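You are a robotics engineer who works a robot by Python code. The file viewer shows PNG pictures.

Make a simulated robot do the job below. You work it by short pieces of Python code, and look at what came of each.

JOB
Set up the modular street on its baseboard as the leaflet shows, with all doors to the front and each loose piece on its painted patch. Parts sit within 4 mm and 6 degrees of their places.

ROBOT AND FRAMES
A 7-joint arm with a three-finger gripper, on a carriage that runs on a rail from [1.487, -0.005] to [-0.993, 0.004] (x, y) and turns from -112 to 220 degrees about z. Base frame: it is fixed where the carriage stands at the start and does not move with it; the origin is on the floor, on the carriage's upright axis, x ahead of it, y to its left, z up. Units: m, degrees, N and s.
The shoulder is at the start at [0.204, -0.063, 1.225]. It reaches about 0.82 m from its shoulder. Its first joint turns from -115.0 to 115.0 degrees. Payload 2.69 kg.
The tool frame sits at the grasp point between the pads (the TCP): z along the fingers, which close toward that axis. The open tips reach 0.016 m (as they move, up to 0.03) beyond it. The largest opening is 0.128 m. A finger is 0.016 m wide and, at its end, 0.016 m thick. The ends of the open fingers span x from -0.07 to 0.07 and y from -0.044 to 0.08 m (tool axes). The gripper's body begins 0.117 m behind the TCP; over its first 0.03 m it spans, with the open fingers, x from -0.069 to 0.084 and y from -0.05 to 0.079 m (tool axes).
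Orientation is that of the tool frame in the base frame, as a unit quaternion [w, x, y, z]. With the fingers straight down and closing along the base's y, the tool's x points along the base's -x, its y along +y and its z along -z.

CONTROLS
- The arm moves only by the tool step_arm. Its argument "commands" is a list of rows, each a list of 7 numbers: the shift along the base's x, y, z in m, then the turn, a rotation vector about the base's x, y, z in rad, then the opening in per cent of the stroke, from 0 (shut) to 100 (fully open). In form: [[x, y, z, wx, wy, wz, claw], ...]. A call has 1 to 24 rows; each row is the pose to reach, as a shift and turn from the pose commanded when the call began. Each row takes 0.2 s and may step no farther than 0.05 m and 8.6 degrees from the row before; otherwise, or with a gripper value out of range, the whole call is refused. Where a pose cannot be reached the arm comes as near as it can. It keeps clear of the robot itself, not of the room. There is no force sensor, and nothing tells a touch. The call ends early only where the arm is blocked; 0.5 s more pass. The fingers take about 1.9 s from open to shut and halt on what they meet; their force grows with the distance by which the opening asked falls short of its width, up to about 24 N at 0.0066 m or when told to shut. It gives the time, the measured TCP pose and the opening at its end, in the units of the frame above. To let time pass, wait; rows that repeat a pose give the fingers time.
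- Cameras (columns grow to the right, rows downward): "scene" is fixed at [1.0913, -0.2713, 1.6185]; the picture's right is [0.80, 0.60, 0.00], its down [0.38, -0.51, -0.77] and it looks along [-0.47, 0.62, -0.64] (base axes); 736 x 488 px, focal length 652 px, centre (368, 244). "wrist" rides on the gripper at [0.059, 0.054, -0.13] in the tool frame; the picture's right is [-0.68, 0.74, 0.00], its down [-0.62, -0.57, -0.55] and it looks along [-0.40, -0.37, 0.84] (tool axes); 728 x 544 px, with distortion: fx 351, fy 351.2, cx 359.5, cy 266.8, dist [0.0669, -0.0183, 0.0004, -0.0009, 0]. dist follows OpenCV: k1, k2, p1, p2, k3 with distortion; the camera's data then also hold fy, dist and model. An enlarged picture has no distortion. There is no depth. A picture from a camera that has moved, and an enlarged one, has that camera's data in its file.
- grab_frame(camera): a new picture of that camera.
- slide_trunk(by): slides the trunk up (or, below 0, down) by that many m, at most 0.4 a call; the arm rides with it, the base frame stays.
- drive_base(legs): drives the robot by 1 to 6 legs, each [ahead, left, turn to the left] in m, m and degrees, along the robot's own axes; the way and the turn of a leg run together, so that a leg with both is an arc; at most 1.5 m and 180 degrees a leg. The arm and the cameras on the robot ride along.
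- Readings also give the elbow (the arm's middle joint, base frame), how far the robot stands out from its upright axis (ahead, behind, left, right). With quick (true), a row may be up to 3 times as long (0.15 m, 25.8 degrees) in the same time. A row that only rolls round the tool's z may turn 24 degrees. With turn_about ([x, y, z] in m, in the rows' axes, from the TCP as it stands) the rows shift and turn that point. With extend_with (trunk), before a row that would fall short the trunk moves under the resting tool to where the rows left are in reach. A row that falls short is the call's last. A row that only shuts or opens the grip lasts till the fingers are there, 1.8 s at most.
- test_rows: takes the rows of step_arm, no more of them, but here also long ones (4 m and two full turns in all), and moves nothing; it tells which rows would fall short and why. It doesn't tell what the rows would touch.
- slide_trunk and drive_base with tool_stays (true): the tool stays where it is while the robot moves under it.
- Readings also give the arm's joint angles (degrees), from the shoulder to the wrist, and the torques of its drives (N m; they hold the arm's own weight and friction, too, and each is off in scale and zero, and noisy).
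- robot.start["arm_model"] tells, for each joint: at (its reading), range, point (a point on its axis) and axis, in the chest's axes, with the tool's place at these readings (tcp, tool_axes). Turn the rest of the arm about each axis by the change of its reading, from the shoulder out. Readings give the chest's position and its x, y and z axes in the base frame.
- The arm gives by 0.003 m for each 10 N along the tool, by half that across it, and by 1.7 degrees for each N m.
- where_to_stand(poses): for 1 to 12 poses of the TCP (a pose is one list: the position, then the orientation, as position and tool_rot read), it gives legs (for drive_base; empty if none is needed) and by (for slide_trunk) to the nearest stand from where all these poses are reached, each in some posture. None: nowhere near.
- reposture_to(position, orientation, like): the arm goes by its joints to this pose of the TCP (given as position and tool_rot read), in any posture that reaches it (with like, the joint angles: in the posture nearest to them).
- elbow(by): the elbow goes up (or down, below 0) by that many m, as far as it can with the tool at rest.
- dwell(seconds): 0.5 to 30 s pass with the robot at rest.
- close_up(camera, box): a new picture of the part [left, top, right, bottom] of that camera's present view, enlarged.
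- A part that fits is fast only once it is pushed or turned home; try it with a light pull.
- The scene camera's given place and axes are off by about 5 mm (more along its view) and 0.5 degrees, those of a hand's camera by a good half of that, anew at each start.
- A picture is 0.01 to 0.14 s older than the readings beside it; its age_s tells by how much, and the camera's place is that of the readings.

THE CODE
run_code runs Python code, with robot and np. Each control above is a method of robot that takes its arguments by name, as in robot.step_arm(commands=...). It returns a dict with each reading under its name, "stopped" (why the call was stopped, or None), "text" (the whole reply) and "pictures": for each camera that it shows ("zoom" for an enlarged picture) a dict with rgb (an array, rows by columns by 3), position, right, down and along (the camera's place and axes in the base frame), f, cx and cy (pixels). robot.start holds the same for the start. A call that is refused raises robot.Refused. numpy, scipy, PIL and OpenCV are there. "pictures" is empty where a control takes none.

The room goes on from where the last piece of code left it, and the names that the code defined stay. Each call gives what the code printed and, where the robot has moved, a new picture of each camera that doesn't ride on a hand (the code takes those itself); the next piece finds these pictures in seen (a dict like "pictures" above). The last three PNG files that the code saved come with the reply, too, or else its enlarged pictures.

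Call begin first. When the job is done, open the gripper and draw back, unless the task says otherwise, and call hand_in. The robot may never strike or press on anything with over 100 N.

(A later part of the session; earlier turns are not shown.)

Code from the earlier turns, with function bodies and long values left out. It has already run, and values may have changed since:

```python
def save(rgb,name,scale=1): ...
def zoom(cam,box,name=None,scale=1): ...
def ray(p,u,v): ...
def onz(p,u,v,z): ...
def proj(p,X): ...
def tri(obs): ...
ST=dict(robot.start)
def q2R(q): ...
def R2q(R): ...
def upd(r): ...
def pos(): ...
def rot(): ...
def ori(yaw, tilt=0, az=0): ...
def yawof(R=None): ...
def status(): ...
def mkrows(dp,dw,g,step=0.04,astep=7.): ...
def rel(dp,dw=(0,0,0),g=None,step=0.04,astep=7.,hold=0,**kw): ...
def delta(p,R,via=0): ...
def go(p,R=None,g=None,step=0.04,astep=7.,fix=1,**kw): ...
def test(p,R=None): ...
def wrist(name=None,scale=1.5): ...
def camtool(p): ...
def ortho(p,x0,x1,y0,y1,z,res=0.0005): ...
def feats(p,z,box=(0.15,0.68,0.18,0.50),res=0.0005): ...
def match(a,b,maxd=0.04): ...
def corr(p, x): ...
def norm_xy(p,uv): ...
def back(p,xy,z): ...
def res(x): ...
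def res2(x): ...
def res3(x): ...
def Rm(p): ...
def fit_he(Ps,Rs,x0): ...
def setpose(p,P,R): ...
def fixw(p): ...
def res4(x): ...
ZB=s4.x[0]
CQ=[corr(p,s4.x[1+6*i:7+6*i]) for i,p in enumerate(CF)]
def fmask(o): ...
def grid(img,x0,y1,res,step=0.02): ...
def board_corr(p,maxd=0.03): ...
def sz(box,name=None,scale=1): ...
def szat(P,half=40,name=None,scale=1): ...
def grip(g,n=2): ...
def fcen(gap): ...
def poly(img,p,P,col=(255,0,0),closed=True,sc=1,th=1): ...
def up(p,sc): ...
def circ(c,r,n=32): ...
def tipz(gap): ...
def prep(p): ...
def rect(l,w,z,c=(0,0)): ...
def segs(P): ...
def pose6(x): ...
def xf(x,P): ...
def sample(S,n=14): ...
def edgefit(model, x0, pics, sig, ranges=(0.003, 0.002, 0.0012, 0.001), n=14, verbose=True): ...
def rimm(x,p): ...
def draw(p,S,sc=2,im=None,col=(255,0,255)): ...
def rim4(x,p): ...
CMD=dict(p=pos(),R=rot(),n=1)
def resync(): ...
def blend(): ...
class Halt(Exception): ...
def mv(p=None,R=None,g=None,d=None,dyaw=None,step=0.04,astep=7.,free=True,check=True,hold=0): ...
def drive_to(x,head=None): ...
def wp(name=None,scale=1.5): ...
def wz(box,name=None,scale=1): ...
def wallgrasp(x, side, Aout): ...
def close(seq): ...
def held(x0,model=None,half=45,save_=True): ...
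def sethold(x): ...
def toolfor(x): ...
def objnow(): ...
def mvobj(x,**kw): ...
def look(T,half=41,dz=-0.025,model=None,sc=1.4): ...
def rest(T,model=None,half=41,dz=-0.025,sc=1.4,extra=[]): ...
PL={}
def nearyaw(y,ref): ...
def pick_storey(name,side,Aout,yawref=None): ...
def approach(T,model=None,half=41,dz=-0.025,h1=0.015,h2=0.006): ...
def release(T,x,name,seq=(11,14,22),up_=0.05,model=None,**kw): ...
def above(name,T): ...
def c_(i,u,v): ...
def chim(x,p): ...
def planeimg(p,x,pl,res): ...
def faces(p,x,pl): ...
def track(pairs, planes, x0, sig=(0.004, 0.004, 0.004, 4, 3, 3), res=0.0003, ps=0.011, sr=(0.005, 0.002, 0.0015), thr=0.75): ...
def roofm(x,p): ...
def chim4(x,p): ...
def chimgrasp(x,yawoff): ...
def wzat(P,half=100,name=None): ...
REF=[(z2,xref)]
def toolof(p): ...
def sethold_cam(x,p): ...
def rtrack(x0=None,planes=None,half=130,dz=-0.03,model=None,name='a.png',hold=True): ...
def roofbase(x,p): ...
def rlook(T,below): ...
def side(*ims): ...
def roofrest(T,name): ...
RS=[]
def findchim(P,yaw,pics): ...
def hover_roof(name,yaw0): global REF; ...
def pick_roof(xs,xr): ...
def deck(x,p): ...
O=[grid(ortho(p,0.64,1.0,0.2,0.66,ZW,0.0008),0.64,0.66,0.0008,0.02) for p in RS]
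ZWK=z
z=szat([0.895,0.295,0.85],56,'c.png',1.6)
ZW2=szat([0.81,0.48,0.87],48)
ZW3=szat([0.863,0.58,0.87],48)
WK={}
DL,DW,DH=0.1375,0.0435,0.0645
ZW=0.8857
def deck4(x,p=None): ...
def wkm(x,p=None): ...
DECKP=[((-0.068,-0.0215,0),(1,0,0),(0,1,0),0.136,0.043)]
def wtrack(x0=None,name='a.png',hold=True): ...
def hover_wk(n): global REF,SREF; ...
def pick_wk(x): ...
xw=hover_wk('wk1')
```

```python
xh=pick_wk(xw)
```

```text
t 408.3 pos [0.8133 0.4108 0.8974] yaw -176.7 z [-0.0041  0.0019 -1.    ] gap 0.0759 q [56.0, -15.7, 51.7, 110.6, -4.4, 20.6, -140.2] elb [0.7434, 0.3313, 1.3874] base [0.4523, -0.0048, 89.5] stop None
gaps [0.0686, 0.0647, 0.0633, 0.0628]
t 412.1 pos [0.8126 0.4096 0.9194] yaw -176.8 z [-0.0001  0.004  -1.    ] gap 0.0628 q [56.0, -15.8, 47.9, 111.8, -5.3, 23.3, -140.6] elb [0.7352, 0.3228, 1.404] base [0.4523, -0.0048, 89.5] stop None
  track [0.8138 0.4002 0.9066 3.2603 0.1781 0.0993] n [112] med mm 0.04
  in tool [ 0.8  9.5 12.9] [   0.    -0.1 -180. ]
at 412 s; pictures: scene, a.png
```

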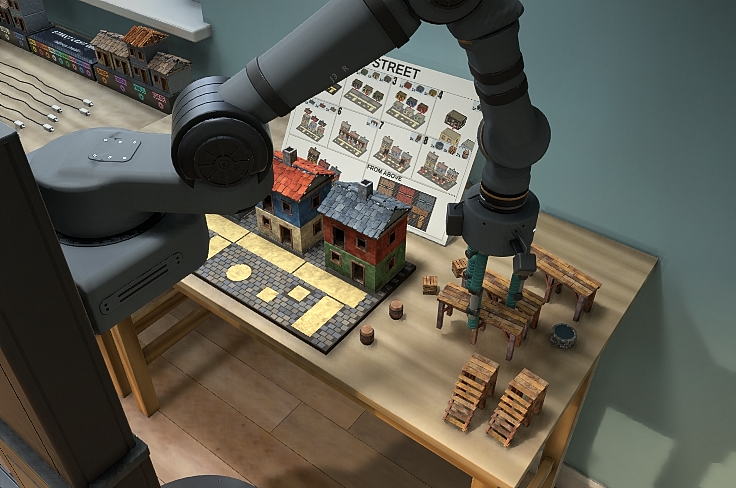

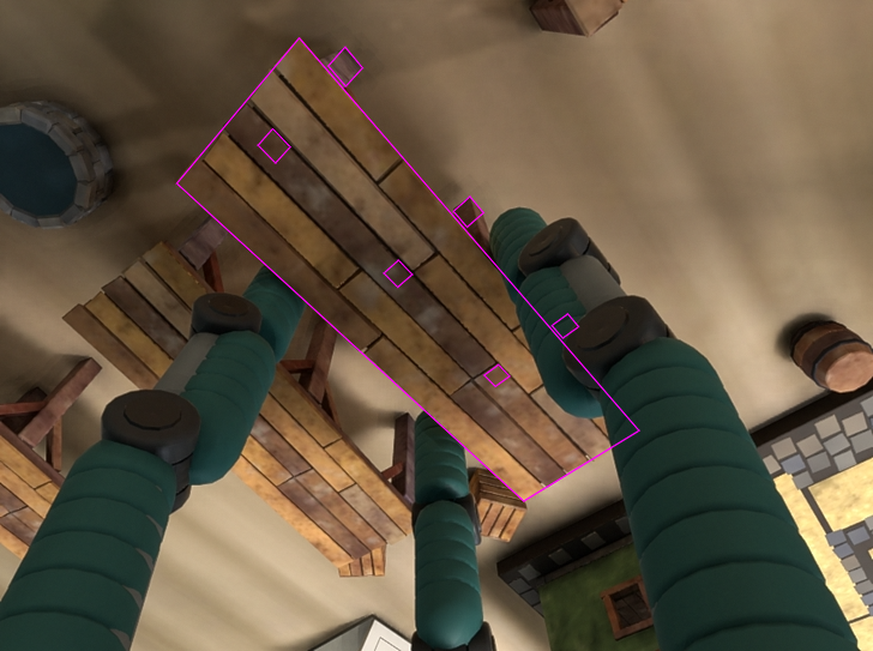

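```python
PATCH={}
for n,x0 in dict(w1=[0.261,0.3604,0.139,0.0435],w2=[0.403,0.3599,0.139,0.0435],w3=[0.545,0.3593,0.139,0.0435],s1=[0.3078,0.291,0.041,0.088],s2=[0.578,0.290,0.041,0.089],c1=[0.4775,0.2753,0.029,0.029],c2=[0.5177,0.310,0.029,0.029]).items():
    PATCH[n]=edgefit(lambda x,p:segs(xf([x[0],x[1],ZB-0.0002,-0.22],rect(x[2],x[3],0))),x0,CQ,[0.001]*4,ranges=(0.001,0.0007),verbose=False); print(n,PATCH[n])
def disc(x,p): return segs(circ([x[0],x[1],ZB-0.0002],x[2],16))
for n,x0 in dict(b1=[0.198,0.2815,0.0145],b2=[0.2428,0.2812,0.0145],well=[0.398,0.2857,0.022]).items():
    PATCH[n]=edgefit(disc,x0,CQ,[0.001]*3,ranges=(0.001,0.0007),n=3,verbose=False); print(n,PATCH[n])
mv(d=[0,0,0.07],step=0.015)
mvobj([0.80,0.315,0.975,0],step=0.02); status()
drive_to(0.05)
ZD=0.8957
mvobj([0.403,0.320,0.96,-0.22],step=0.02)
mvobj([0.403,0.320,ZD+0.008,-0.22],step=0.012); status()
x=wtrack(name=None); zc=szat([0.403,0.34,0.87],60); save(draw(zc,wkm(x)),'a.png',0.8)
```

```text
w1 [0.2608 0.3603 0.139  0.0426]
w2 [0.4029 0.3601 0.1389 0.042 ]
w3 [0.5448 0.3594 0.1387 0.0422]
s1 [0.3076 0.291  0.0407 0.0888]
s2 [0.5777 0.2899 0.0407 0.089 ]
c1 [0.4775 0.2752 0.0285 0.0285]
c2 [0.5177 0.3102 0.0288 0.0289]
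b1 [0.1975 0.2814 0.0142]
b2 [0.2425 0.2812 0.0143]
well [0.3976 0.2856 0.0223]
t 415.1 pos [0.7972 0.3243 0.987 ] yaw -180.0 z [-0.002 -0.002 -1.   ] gap 0.0628 q [61.9, -15.7, 28.8, 130.5, -5.9, 24.2, -143.2] elb [0.7157, 0.2432, 1.4724] base [0.4523, -0.0048, 89.5] stop None
t 417.4 pos [0.3949 0.3269 0.9888] yaw 180.0 z [ 0.008 -0.002 -1.   ] gap 0.0628 q [61.6, -15.5, 28.6, 131.0, -7.0, 23.4, -141.5] elb [0.3143, 0.2488, 1.4728] base [0.0515, -0.002, 89.4] stop None
t 419.5 pos [0.405  0.3296 0.917 ] yaw 180.0 z [-0.004  0.002 -1.   ] gap 0.0628 q [62.2, -15.6, 43.7, 128.3, -0.8, 9.3, -141.0] elb [0.3541, 0.2864, 1.4251] base [0.0515, -0.002, 89.4] stop None
  track [ 0.4052  0.3202  0.9039 -0.0568 -0.1686  0.1424] n [113] med mm 0.06
  in tool [ 0.8  9.5 12.7] [  -0.1   -0.5 -179.9]
at 419 s; pictures: scene, a.png
```

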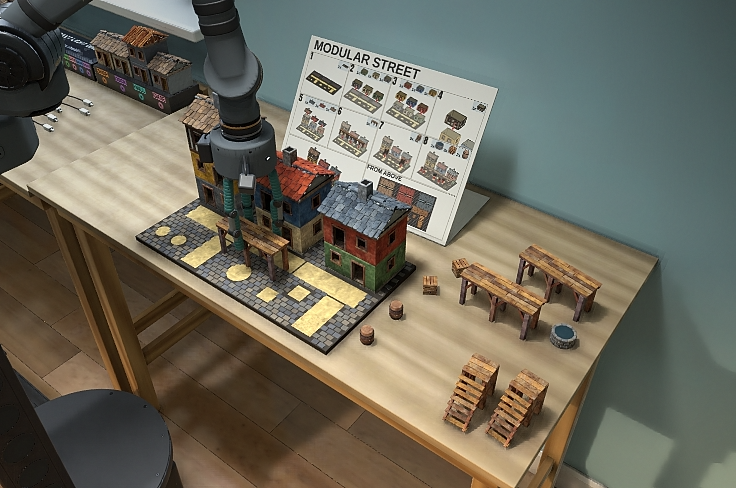

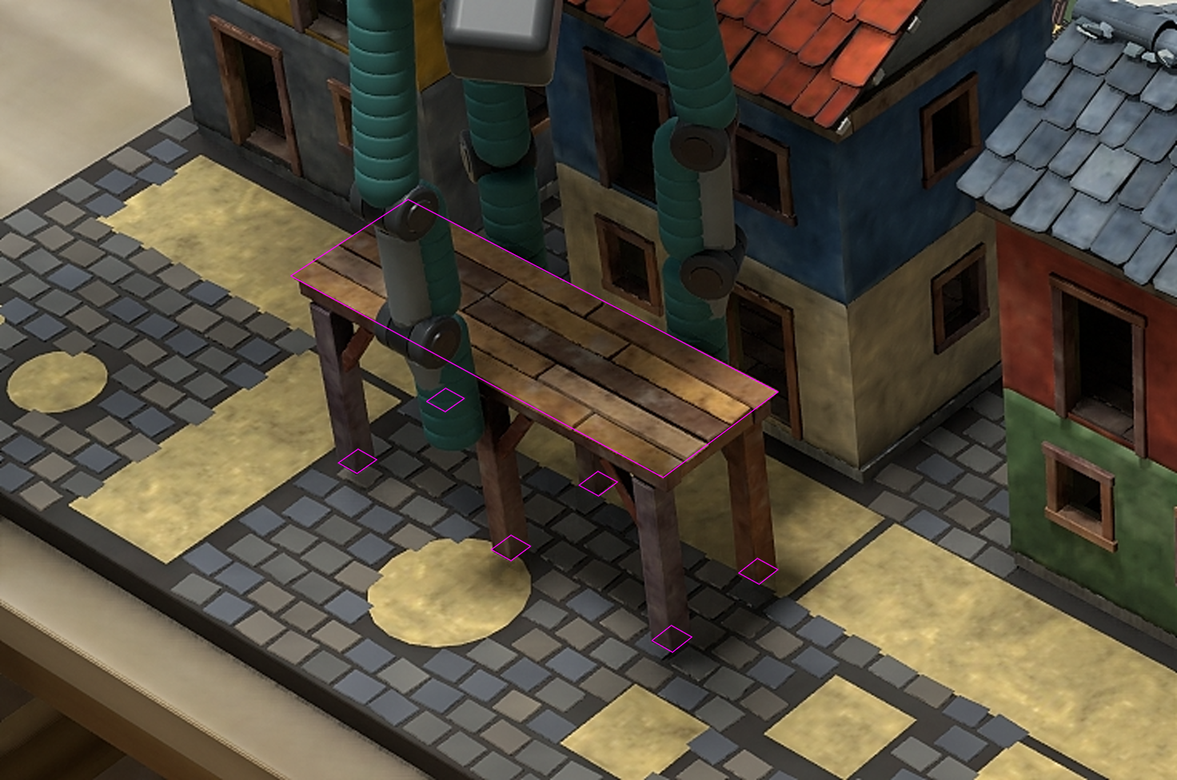

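```python
def wk_scene(x0,name=None):
    zc=szat([x0[0],x0[1],0.87],48)
    x=edgefit(deck4,[x0[0],x0[1],ZD,x0[3]],[zc],[0.003,0.003,0.00001,2],ranges=(0.002,0.0012,0.001))
    if name: save(draw(zc,wkm(x)),name,0.7)
    return x
mv(d=[-0.0017,0,-0.005],step=0.004)
mv(d=[0,0,-0.0035],step=0.0015,free=False); status()
x=wtrack(name=None)
close([50,53,59])
mv(d=[0,0,0.045],step=0.012)
x=wtrack([x[0],x[1],ZD,x[3],0,0],name=None,hold=False)
xs=wk_scene(x,'a.png')
```

```text
t 421.1 pos [0.4021 0.3283 0.9098] yaw -179.9 z [-0.     0.002 -1.   ] gap 0.0628 q [61.9, -15.5, 45.0, 128.5, -1.1, 7.5, -139.5] elb [0.357, 0.2859, 1.4146] base [0.0515, -0.002, 89.4] stop None
  track [ 0.4022  0.319   0.8973 -0.1052 -0.0485 -0.0841] n [114] med mm 0.07
  in tool [ 0.8  9.5 12.8] [  -0.2   -0.2 -179.9]
gaps [0.0635, 0.0679, 0.0748]
  track [0.4019 0.3199 0.897  0.0716 0.3235 0.3324] n [131] med mm 0.05
  fit [ 0.4009  0.3211  0.8957 -0.0876] n [49] med mm 0.25
at 425 s; pictures: scene, a.png
```

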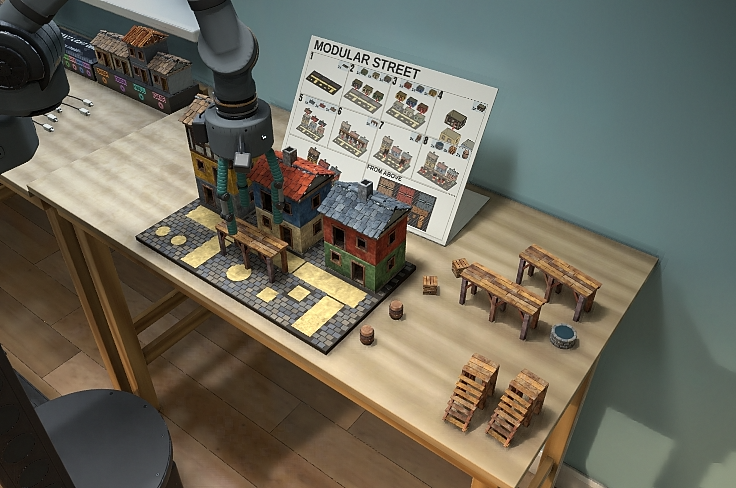

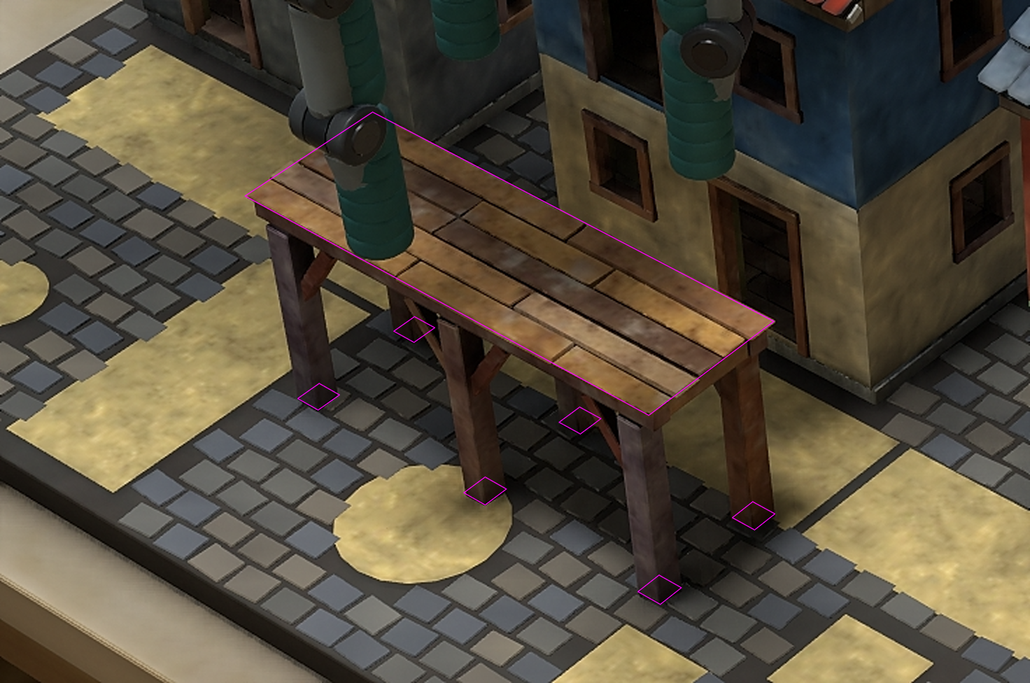

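```python
ZD=0.8968
mv([0.40,0.29,0.97],g=3); grip(3)
drive_to(-0.02)
RPUSH=ori(60,22,90); ZP=0.8665
mv([0.402,0.29,0.97],ori(60)); status()
mv([0.402,0.258,0.93],RPUSH,step=0.02); status()
mv([0.402,0.260,ZP+0.012],step=0.012); 
mv([0.402,0.265,ZP],step=0.005); status()
def pushlook(xg,name='a.png'):
    x=wk_scene(xg); zc=szat([x[0],x[1]-0.015,0.865],48); z=wzat([x[0],x[1]-0.02,0.85],110)
    im=draw(zc,wkm(x),1); iw=draw(z,wkm(x),1)
    save(side(im,iw),name); return x
xs=pushlook(xs)
```

```text
t 427.6 pos [0.3279 0.2925 0.9701] yaw 179.5 z [ 0.004 -0.002 -1.   ] gap 0.004 q [65.1, -15.1, 30.5, 135.9, -4.8, 15.7, -143.4] elb [0.26, 0.2331, 1.4676] base [-0.0224, -0.0006, 89.2] stop None
t 432.1 pos [0.4044 0.2908 0.9709] yaw 60.0 z [ 0.0022  0.0082 -1.    ] gap 0.004 q [53.0, 12.1, 36.6, 119.4, -6.3, 27.6, -43.3] elb [0.2892, 0.2365, 1.4475] base [-0.0228, -0.0006, 89.2] stop None
t 433.4 pos [0.4018 0.2568 0.9295] yaw 61.7 z [ 0.0034  0.3755 -0.9268] gap 0.004 q [58.2, 28.9, 45.0, 129.0, 71.5, 26.0, -141.1] elb [0.34, 0.151, 1.4187] base [-0.0227, -0.0006, 89.2] stop None
t 435.6 pos [0.4031 0.264  0.866 ] yaw 61.7 z [ 0.0027  0.3731 -0.9278] gap 0.004 q [49.5, 40.1, 58.5, 120.7, 81.7, 25.3, -154.4] elb [0.363, 0.1603, 1.3588] base [-0.0228, -0.0006, 89.2] stop None
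  fit [0.4018 0.3201 0.8968 0.0326] n [41] med mm 0.25
at 436 s; pictures: scene, a.png
```

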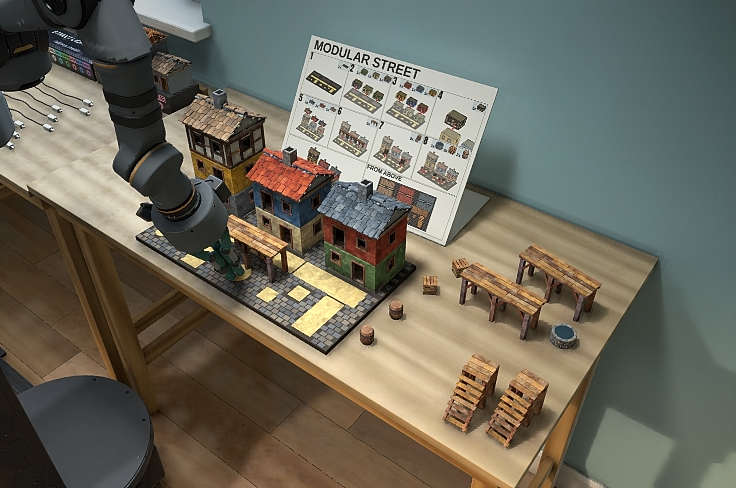

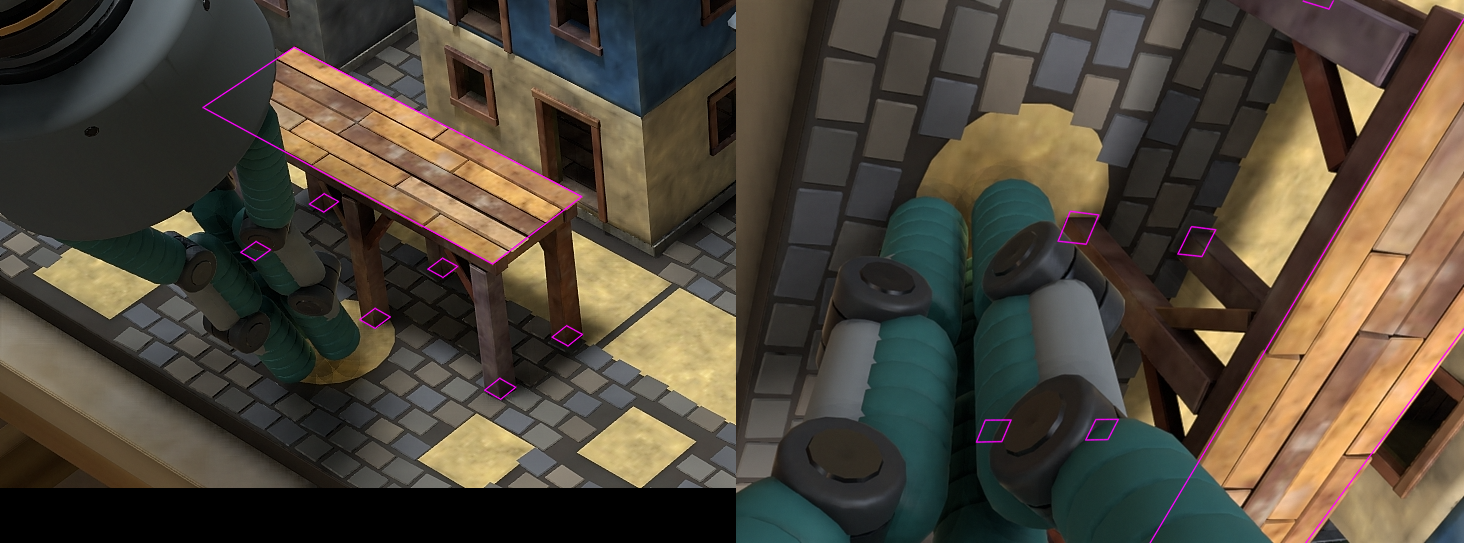

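```python
mv([0.402,0.2875,ZP],step=0.002,check=False); status()
xs=pushlook([xs[0],0.328,ZD,xs[3]])
```

```text
t 438.3 pos [0.4021 0.2876 0.8673] yaw 61.7 z [ 0.0054  0.3724 -0.9281] gap 0.004 q [47.1, 39.0, 58.5, 119.8, 83.0, 25.2, -152.1] elb [0.3619, 0.1824, 1.3561] base [-0.0228, -0.0006, 89.2] stop None
  fit [ 0.4019  0.3291  0.8968 -0.2392] n [36] med mm 0.21
at 438 s; pictures: scene, a.png
```

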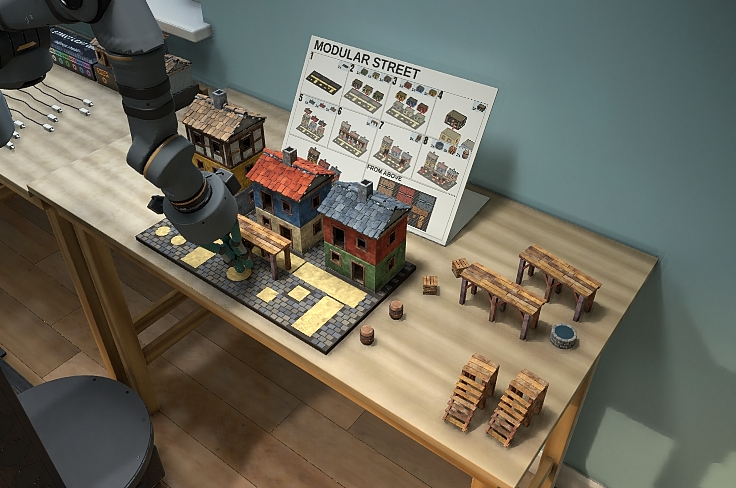

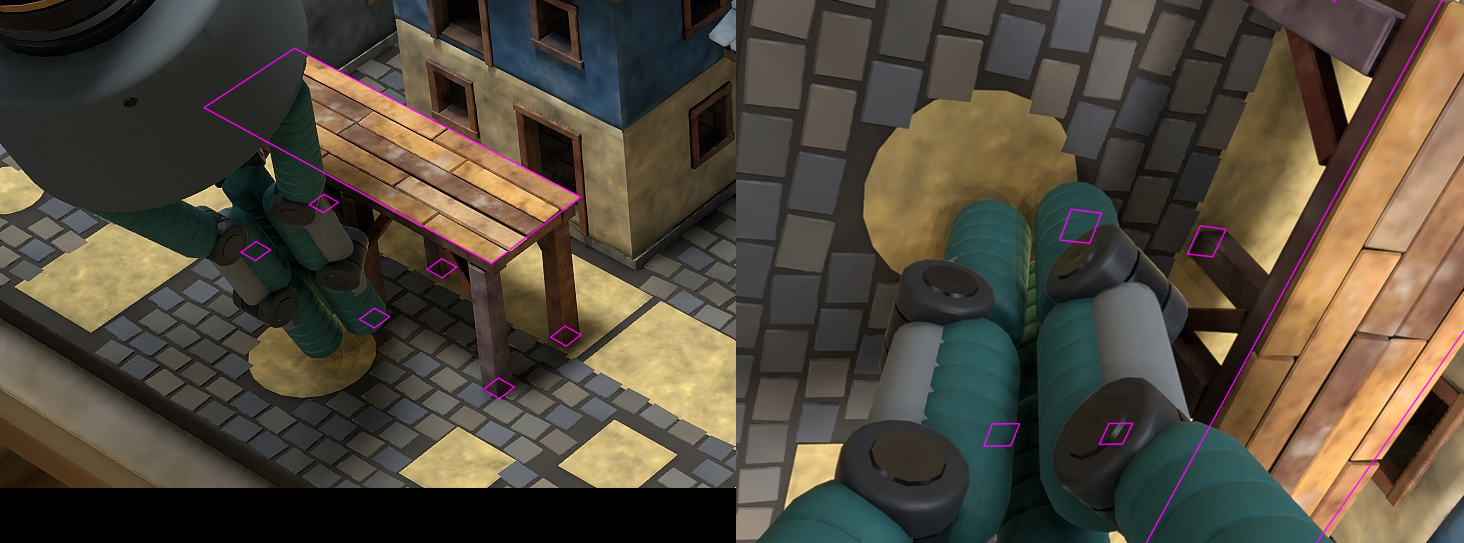

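```python
def push_to(xs,T,steps):
    for yy in steps:
        dy=yy-xs[1]
        if dy<0.0003: continue
        dx=np.clip(T[0]-xs[0],-0.15*dy,0.15*dy)*0.8
        mv(d=[dx,dy,0],step=0.002,check=False,free=False)
        xs=pushlook([xs[0]+dx,yy,ZD,xs[3]]); print('   tcp',pos(),'err mm',((xs[:2]-T[:2])*1000).round(1),'yaw %.1f'%xs[3])
        if abs(xs[3]+0.2)>2.5 or abs(xs[1]-yy)>0.002: raise Halt('push off')
    return xs
T=PATCH['w2']; xs=push_to(xs,T,[0.343,0.355,0.3598])
```

```text
fit [0.4029 0.3437 0.8968 0.2295] n [36] med mm 0.17
   tcp [0.4038 0.3021 0.8659] err mm [ -0.  -16.3] yaw 0.2
  fit [ 0.4026  0.3544  0.8968 -0.1168] n [36] med mm 0.25
   tcp [0.4032 0.3132 0.8668] err mm [-0.3 -5.7] yaw -0.1
  fit [0.403  0.36   0.8968 0.2057] n [36] med mm 0.16
   tcp [0.4039 0.3181 0.8673] err mm [ 0.1 -0.1] yaw 0.2
at 443 s; pictures: scene, a.png
```

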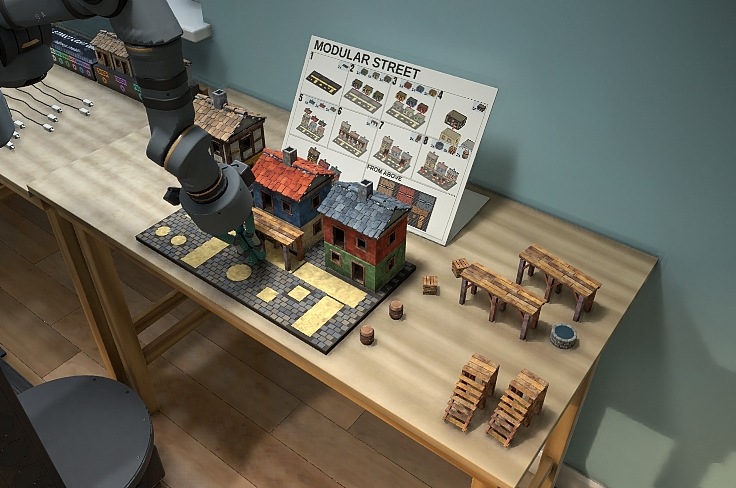

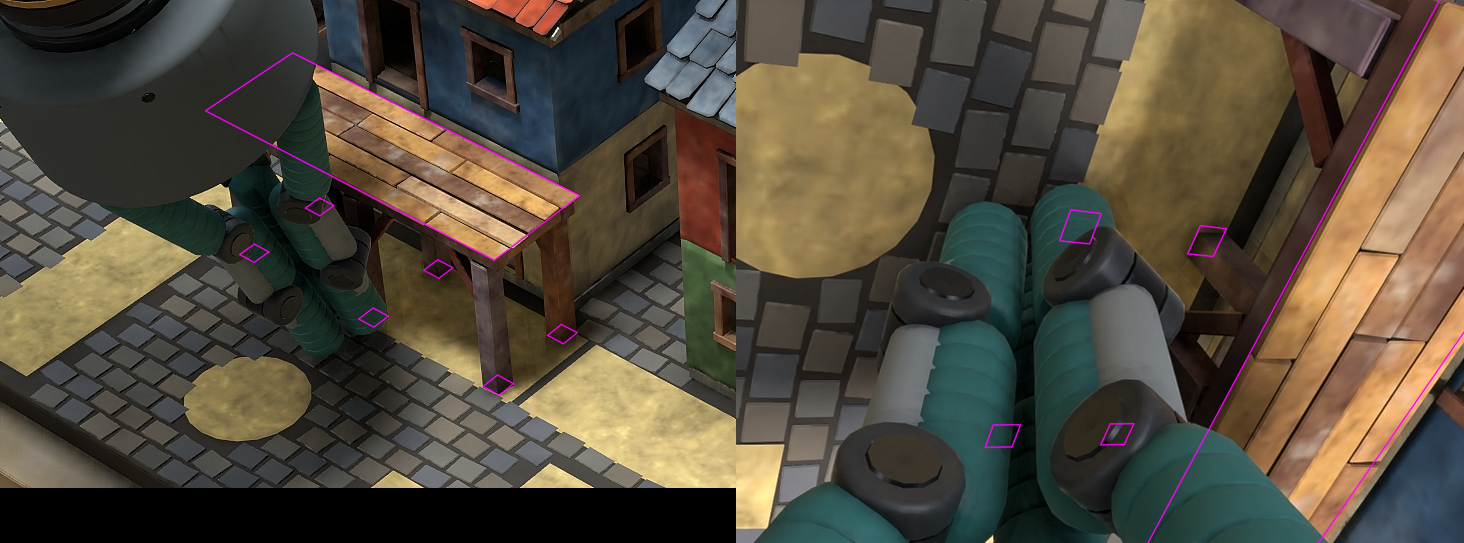

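```python
def push_leave(n,xs):
    mv(d=[0,-0.02,0.003],step=0.006,free=False)
    mv(d=[0,-0.01,0.07],step=0.02)
    mv([CMD['p'][0],0.29,0.98],ori(60),step=0.02)
    mv(R=ori(120),g=60); status()
    z=wzat([xs[0],xs[1],0.89],170); xw=edgefit(deck4,xs,[z],[0.003,0.003,0.00001,2],ranges=(0.002,0.0012,0.001))
    x=wk_scene(xs); PL[n]=0.5*(x+xw); print(n,'err mm',((PL[n][:2]-PATCH[n][:2])*1000).round(1),'yaw %.1f'%PL[n][3])
    zc=szat([x[0],x[1],0.865],48); save(side(draw(z,wkm(xw),1),draw(zc,wkm(x),1)),'b.png')
push_leave('w2',xs)
drive_to(0.45)
xw=hover_wk('wk2')
```

```text
t 448.4 pos [0.4029 0.2899 0.9794] yaw 120.5 z [ 0.0032 -0.0065 -1.    ] gap 0.0768 q [62.1, -2.2, 34.7, 119.7, -8.6, 29.7, -97.6] elb [0.2876, 0.2284, 1.4569] base [-0.0228, -0.0006, 89.2] stop None
  fit [0.4028 0.3598 0.8968 0.7409] n [42] med mm 0.19
  fit [0.4027 0.3602 0.8968 0.3732] n [44] med mm 0.19
w2 err mm [-0.1 -0.1] yaw 0.6
t 451.6 pos [0.8778 0.2914 0.979 ] yaw 120.4 z [-0.0012 -0.0062 -1.    ] gap 0.0768 q [62.2, -2.2, 34.9, 119.3, -8.2, 30.1, -97.9] elb [0.7604, 0.2263, 1.4556] base [0.4519, -0.0025, 89.6] stop None
t 454.5 pos [0.8089 0.4879 0.9511] yaw 174.6 z [-0.0038  0.0042 -1.    ] gap 0.0957 q [50.1, -15.1, 49.1, 95.3, -10.3, 41.2, -131.0] elb [0.7176, 0.3554, 1.4037] base [0.452, -0.0025, 89.6] stop None
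  fit [ 0.8089  0.4806  0.8857 -5.0646] n [54] med mm 0.19
at 455 s; pictures: scene, b.png, a.png
```

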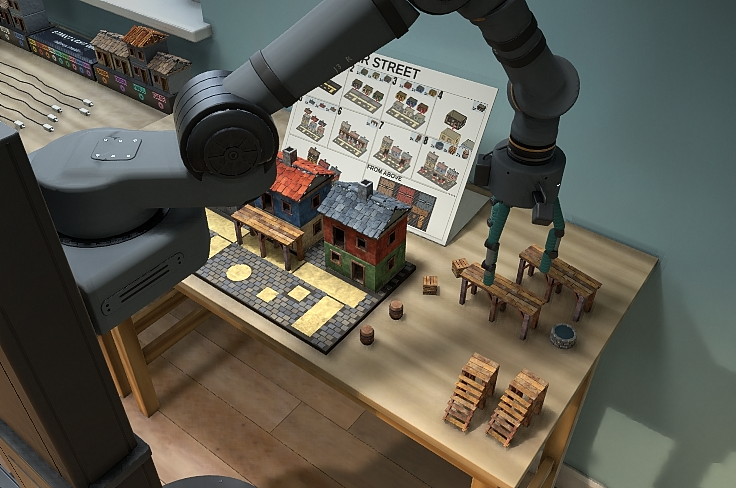

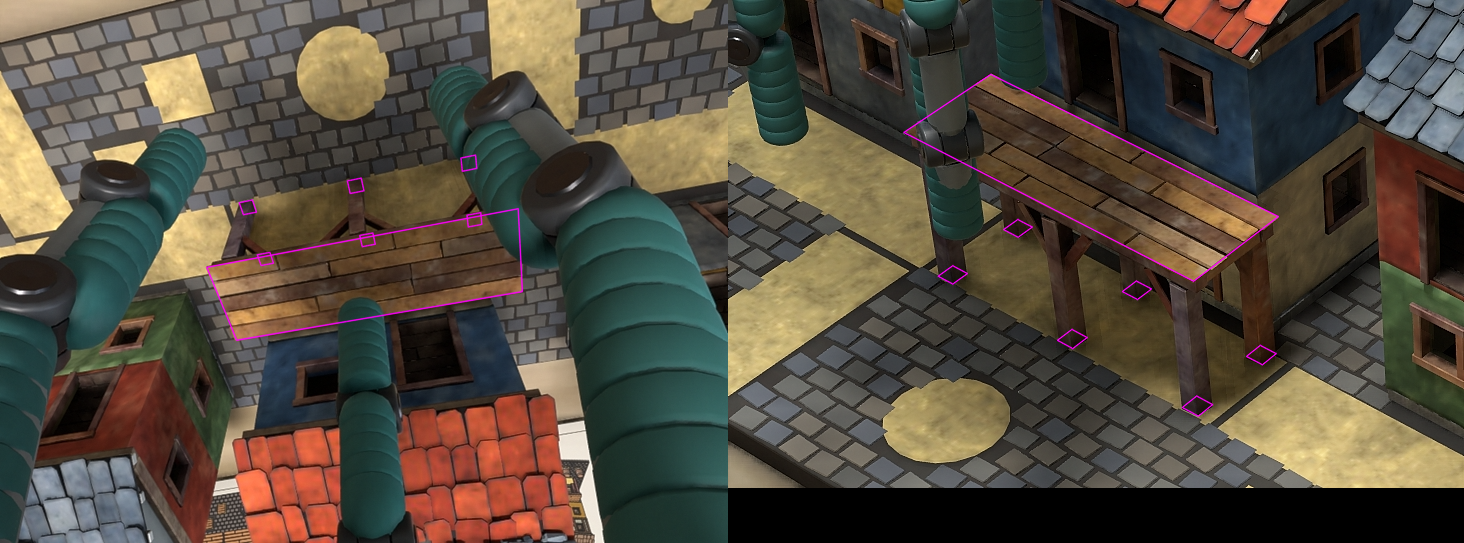

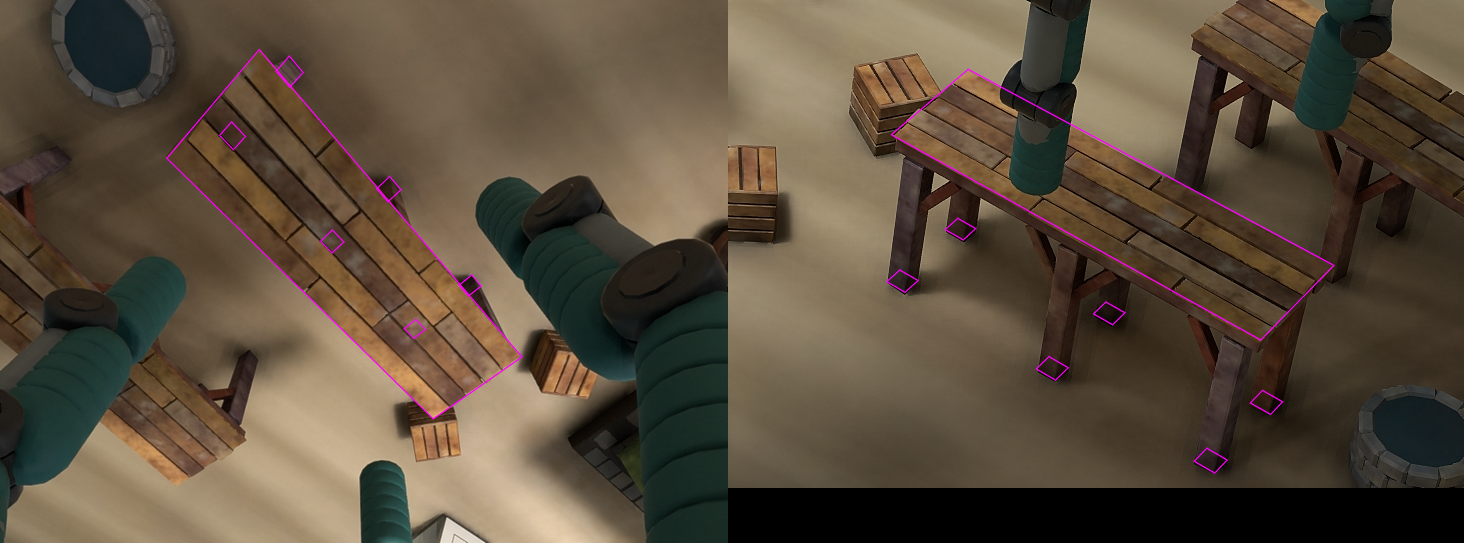

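```python
xh=pick_wk(xw)
mv(d=[0,0,0.07],step=0.015)
mvobj([0.80,0.305,0.978,0],step=0.02); status()
drive_to(-0.09)
mvobj([0.260,0.306,0.96,-0.22],step=0.02)
mvobj([0.260,0.306,ZD+0.008,-0.22],step=0.012); status()
x=wtrack(name=None); zc=szat([0.26,0.33,0.93],90); save(draw(zc,wkm(x)),'a.png',0.8)
```

```text
t 457.6 pos [0.809  0.4906 0.8975] yaw 175.0 z [-0.0001 -0.002  -1.    ] gap 0.0755 q [49.5, -14.8, 57.5, 93.3, -9.0, 33.8, -128.5] elb [0.7214, 0.3724, 1.3647] base [0.4521, -0.0025, 89.6] stop None
gaps [0.0685, 0.0648, 0.0629, 0.0629]
t 461.9 pos [0.8098 0.4903 0.9173] yaw 175.0 z [-0.0001 -0.002  -1.    ] gap 0.0629 q [49.6, -14.8, 54.4, 94.1, -9.7, 36.5, -129.3] elb [0.7204, 0.366, 1.3781] base [0.4521, -0.0025, 89.6] stop None
  track [ 0.8098  0.4808  0.9058 -5.0716  0.16   -0.0391] n [111] med mm 0.03
  in tool [ 0.7  9.7 11.9] [ -0.1  -0.4 180. ]
t 465.6 pos [0.7999 0.3147 0.9898] yaw 179.9 z [ 0.004 -0.008 -1.   ] gap 0.0629 q [63.3, -16.8, 27.7, 132.3, -7.5, 23.4, -141.2] elb [0.7142, 0.2411, 1.4812] base [0.4521, -0.0025, 89.6] stop None
t 468.6 pos [0.2526 0.3161 0.9906] yaw 179.9 z [ 0.008 -0.006 -1.   ] gap 0.0629 q [63.4, -16.8, 27.5, 132.8, -7.4, 22.7, -141.0] elb [0.1682, 0.2404, 1.4765] base [-0.0914, 0.0002, 89.6] stop None
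t 471.5 pos [0.2574 0.3164 0.9154] yaw 179.7 z [ 0.002 -0.002 -1.   ] gap 0.0629 q [63.6, -16.3, 43.0, 131.4, -4.1, 6.5, -136.7] elb [0.217, 0.2756, 1.4249] base [-0.0888, 0.0009, 89.4] stop None
  track [ 0.2584  0.3063  0.9043 -0.2557  0.0978  0.0041] n [112] med mm 0.05
  in tool [ 0.8  9.6 11.8] [ -0.2  -0.4 180. ]
at 471 s; pictures: scene, a.png
```

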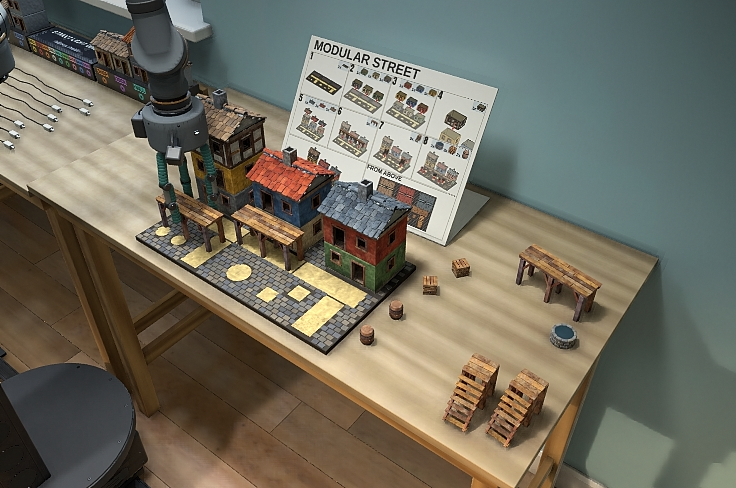

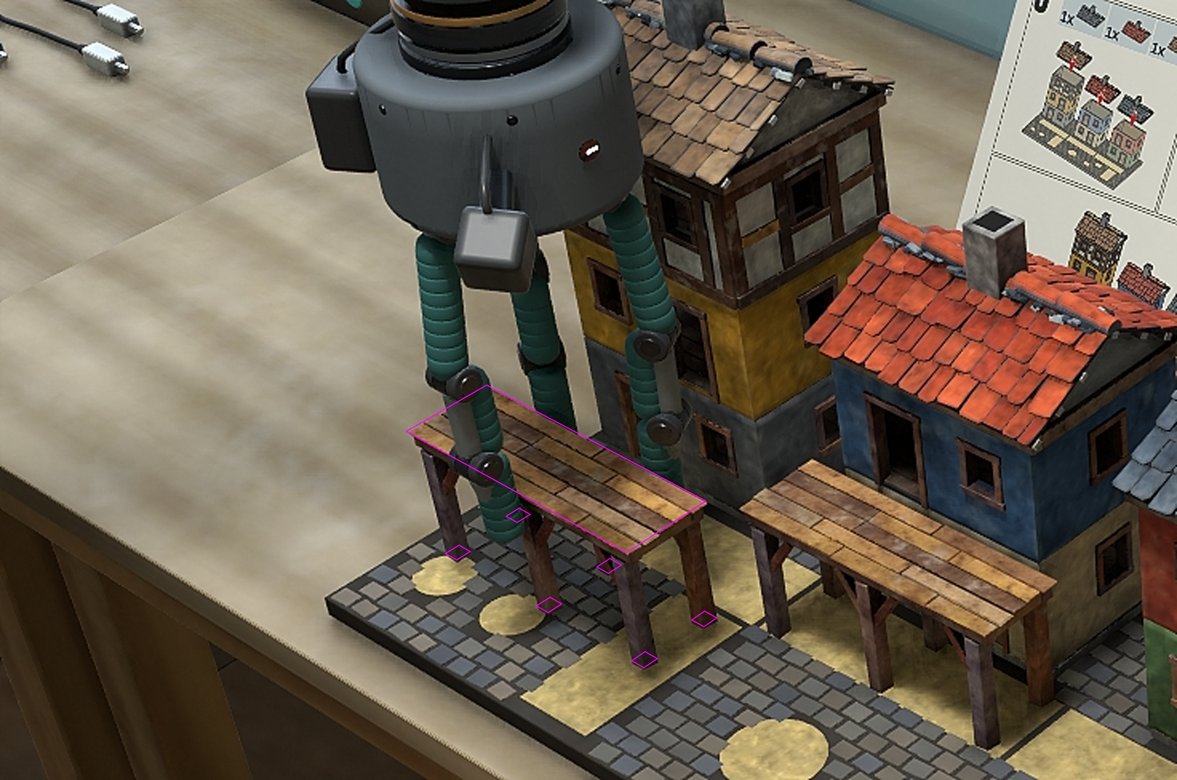

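```python
def wk_down(x,xt):
    mv(d=[0.7*(xt-x[0]),0,-0.005],step=0.004)
    mv(d=[0,0,-0.0033],step=0.0015,free=False); status()
    x=wtrack(name=None)
    close([50,53,59])
    mv(d=[0,0,0.045],step=0.012)
    x=wtrack([x[0],x[1],ZD,x[3],0,0],name=None,hold=False)
    xs=wk_scene(x); return 0.5*(xs+x[:4])
def push_ready(xs):
    mv([xs[0],0.285,0.975],g=3); grip(3)
    drive_to(xs[0]-0.425)
    mv([xs[0],0.285,0.975],ori(60)); status()
    mv([xs[0],xs[1]-0.062,0.935],RPUSH,step=0.02); status()
    mv([xs[0],xs[1]-0.060,ZP+0.012],step=0.012)
    mv([xs[0],xs[1]-0.052,ZP],step=0.005); status()
    return pushlook(xs)
xs=wk_down(x,0.260)
xs=push_ready(xs)
```

```text
t 472.9 pos [0.2604 0.3148 0.9092] yaw 179.9 z [ 0.004 -0.004 -1.   ] gap 0.0629 q [63.6, -16.0, 44.6, 130.6, -4.3, 5.5, -136.2] elb [0.2201, 0.2825, 1.4184] base [-0.0888, 0.0009, 89.4] stop None
  track [ 0.2611  0.3055  0.8975 -0.1654 -0.0791 -0.1423] n [113] med mm 0.05
  in tool [ 0.8  9.6 11.7] [   0.1    0.2 -180. ]
gaps [0.0639, 0.0679, 0.0759]
  track [ 0.2619  0.3064  0.8971 -0.2076 -0.0648  0.1225] n [131] med mm 0.04
  fit [ 0.2615  0.3062  0.8968 -0.1849] n [47] med mm 0.20
t 479.2 pos [0.188  0.2859 0.9764] yaw 179.8 z [-0.    -0.002 -1.   ] gap 0.0045 q [67.1, -16.3, 29.5, 135.7, -4.8, 17.2, -145.0] elb [0.1146, 0.2276, 1.4706] base [-0.162, 0.0041, 89.6] stop None
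t 483.2 pos [0.2621 0.2838 0.974 ] yaw 60.0 z [-0.001   0.0017 -1.    ] gap 0.0045 q [54.5, 11.1, 35.9, 119.5, -6.9, 28.5, -43.4] elb [0.145, 0.2326, 1.4525] base [-0.1623, 0.0041, 89.6] stop None
t 484.4 pos [0.2614 0.2446 0.934 ] yaw 61.7 z [-0.      0.3737 -0.9275] gap 0.0045 q [63.2, 24.4, 43.9, 129.7, 69.8, 26.2, -139.8] elb [0.2014, 0.1388, 1.4203] base [-0.1623, 0.0041, 89.6] stop None
t 487.5 pos [0.2629 0.2544 0.8647] yaw 62.0 z [-0.0035  0.3743 -0.9273] gap 0.0045 q [58.3, 29.7, 57.5, 123.3, 86.7, 25.4, -158.2] elb [0.2308, 0.1465, 1.3551] base [-0.1623, 0.0041, 89.6] stop None
  fit [ 0.2614  0.3061  0.8968 -0.1254] n [46] med mm 0.20
at 487 s; pictures: scene, a.png
```

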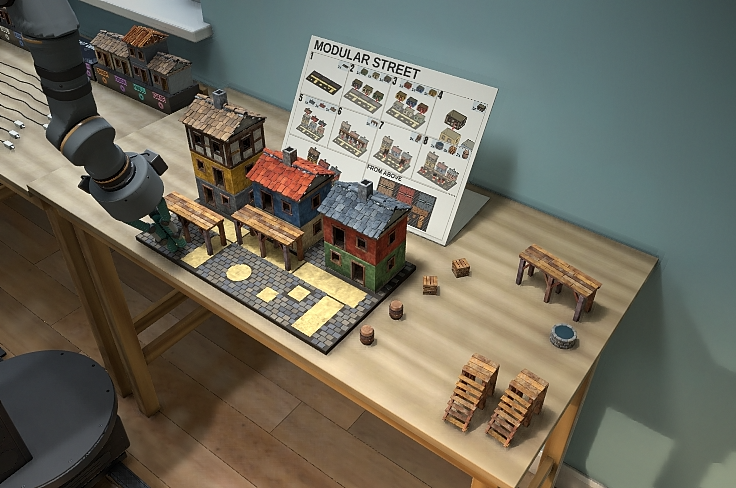

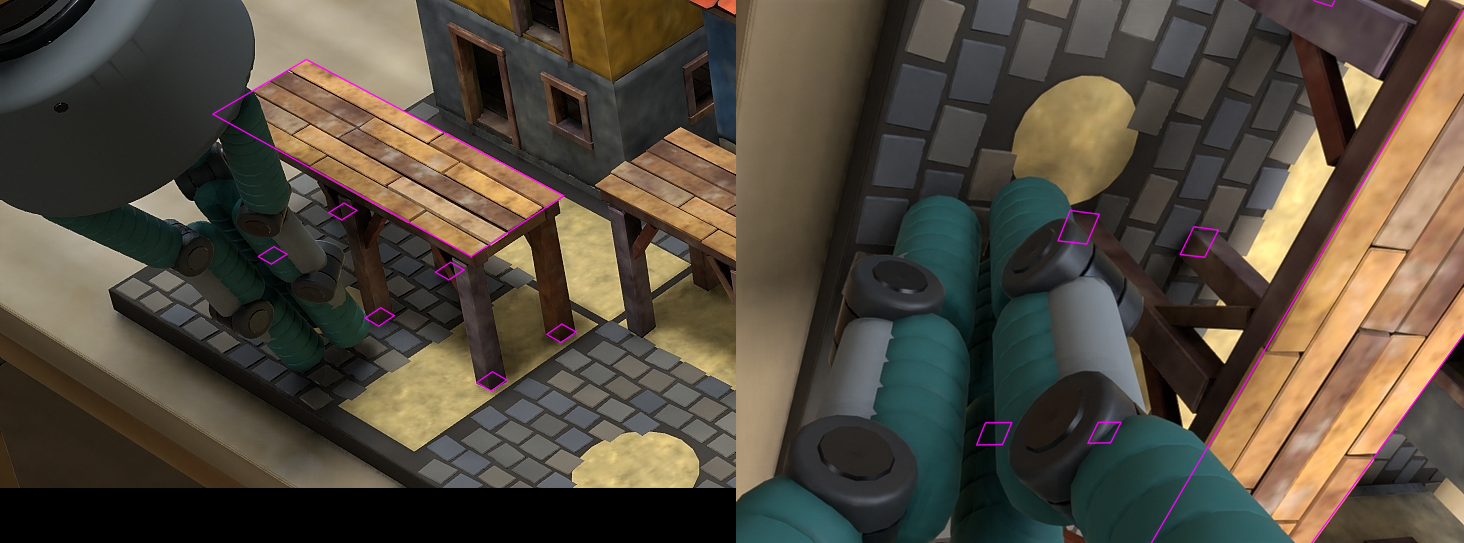

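```python
def push_start(xs,dy=0.006):
    mv([CMD['p'][0],xs[1]+dy-0.0416,ZP+0.0005],step=0.002,check=False)
    return pushlook([xs[0],xs[1]+dy,ZD,xs[3]])
xs=push_start(xs)
T=PATCH['w1'].copy(); T[0]-=0.0005
xs=push_to(xs,T,[0.324,0.338,0.352,0.360])
```

```text
fit [0.2624 0.3119 0.8968 0.3614] n [42] med mm 0.19
  fit [ 0.2606  0.3249  0.8968 -0.3084] n [41] med mm 0.21
   tcp [0.2619 0.2833 0.8672] err mm [  0.4 -35.5] yaw -0.3
  fit [0.2604 0.3375 0.8968 0.5072] n [41] med mm 0.19
   tcp [0.2605 0.2956 0.866 ] err mm [  0.2 -22.9] yaw 0.5
  fit [0.2602 0.3519 0.8968 0.9101] n [40] med mm 0.18
   tcp [0.26   0.3096 0.866 ] err mm [-0.1 -8.5] yaw 0.9
  fit [0.2606 0.36   0.8968 0.8437] n [39] med mm 0.21
   tcp [0.2611 0.3187 0.8672] err mm [ 0.3 -0.3] yaw 0.8
at 497 s; pictures: scene, a.png
```

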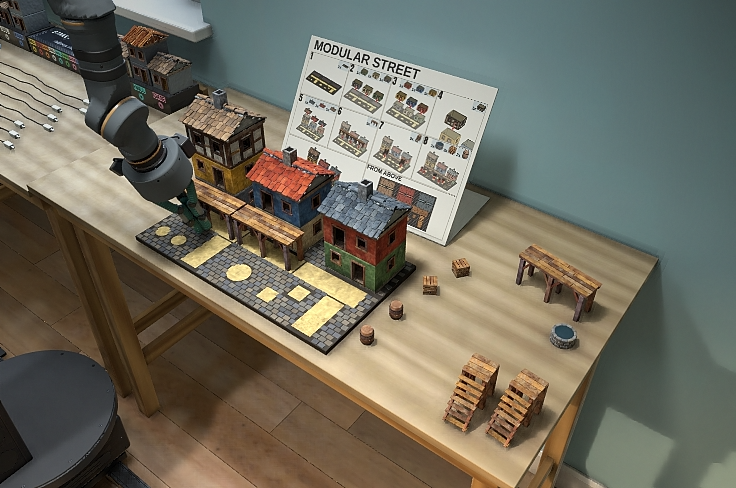

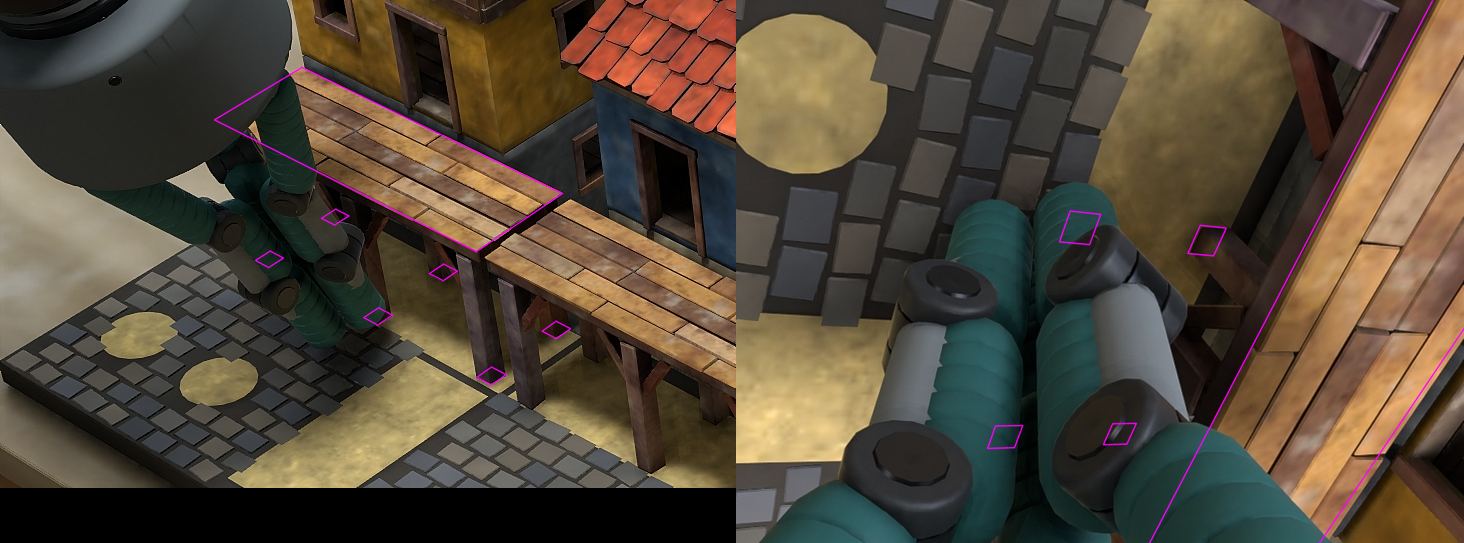

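```python
push_leave('w1',xs)
drive_to(0.45); mv([0.86,0.45,1.0],ori(150)); drive_to(0.55)
xw=hover_wk('wk3')
```

```text
t 503.0 pos [0.2604 0.2894 0.9793] yaw 120.3 z [-0.001  -0.0017 -1.    ] gap 0.0768 q [64.4, -4.9, 34.1, 119.3, -8.1, 30.9, -97.9] elb [0.1435, 0.2237, 1.4509] base [-0.1623, 0.0041, 89.6] stop None
  fit [0.2602 0.3606 0.8968 0.8035] n [42] med mm 0.28
  fit [0.2606 0.3603 0.8968 0.8336] n [51] med mm 0.24
w1 err mm [-0.4  0.1] yaw 0.8
t 506.6 pos [0.8722 0.2902 0.9793] yaw 120.4 z [ 0.0025 -0.0037 -1.    ] gap 0.0768 q [64.4, -4.8, 34.2, 119.3, -8.1, 30.9, -97.7] elb [0.7565, 0.2219, 1.4511] base [0.45, 0.0001, 89.8] stop None
t 509.8 pos [0.9593 0.4482 1.0006] yaw 149.9 z [-0.0019  0.0005 -1.    ] gap 0.0768 q [54.9, -11.7, 43.4, 91.2, -13.8, 53.1, -117.2] elb [0.8323, 0.3084, 1.423] base [0.5486, -0.0087, 89.8] stop None
t 512.3 pos [0.866  0.5862 0.9493] yaw 168.3 z [-0.0024 -0.0038 -1.    ] gap 0.0959 q [42.1, -14.9, 58.7, 71.6, -15.5, 58.3, -121.2] elb [0.7725, 0.4108, 1.3539] base [0.5488, -0.0087, 89.8] stop None
  fit [  0.8638   0.5776   0.8857 -11.4042] n [51] med mm 0.17
at 512 s; pictures: scene, b.png, a.png
```

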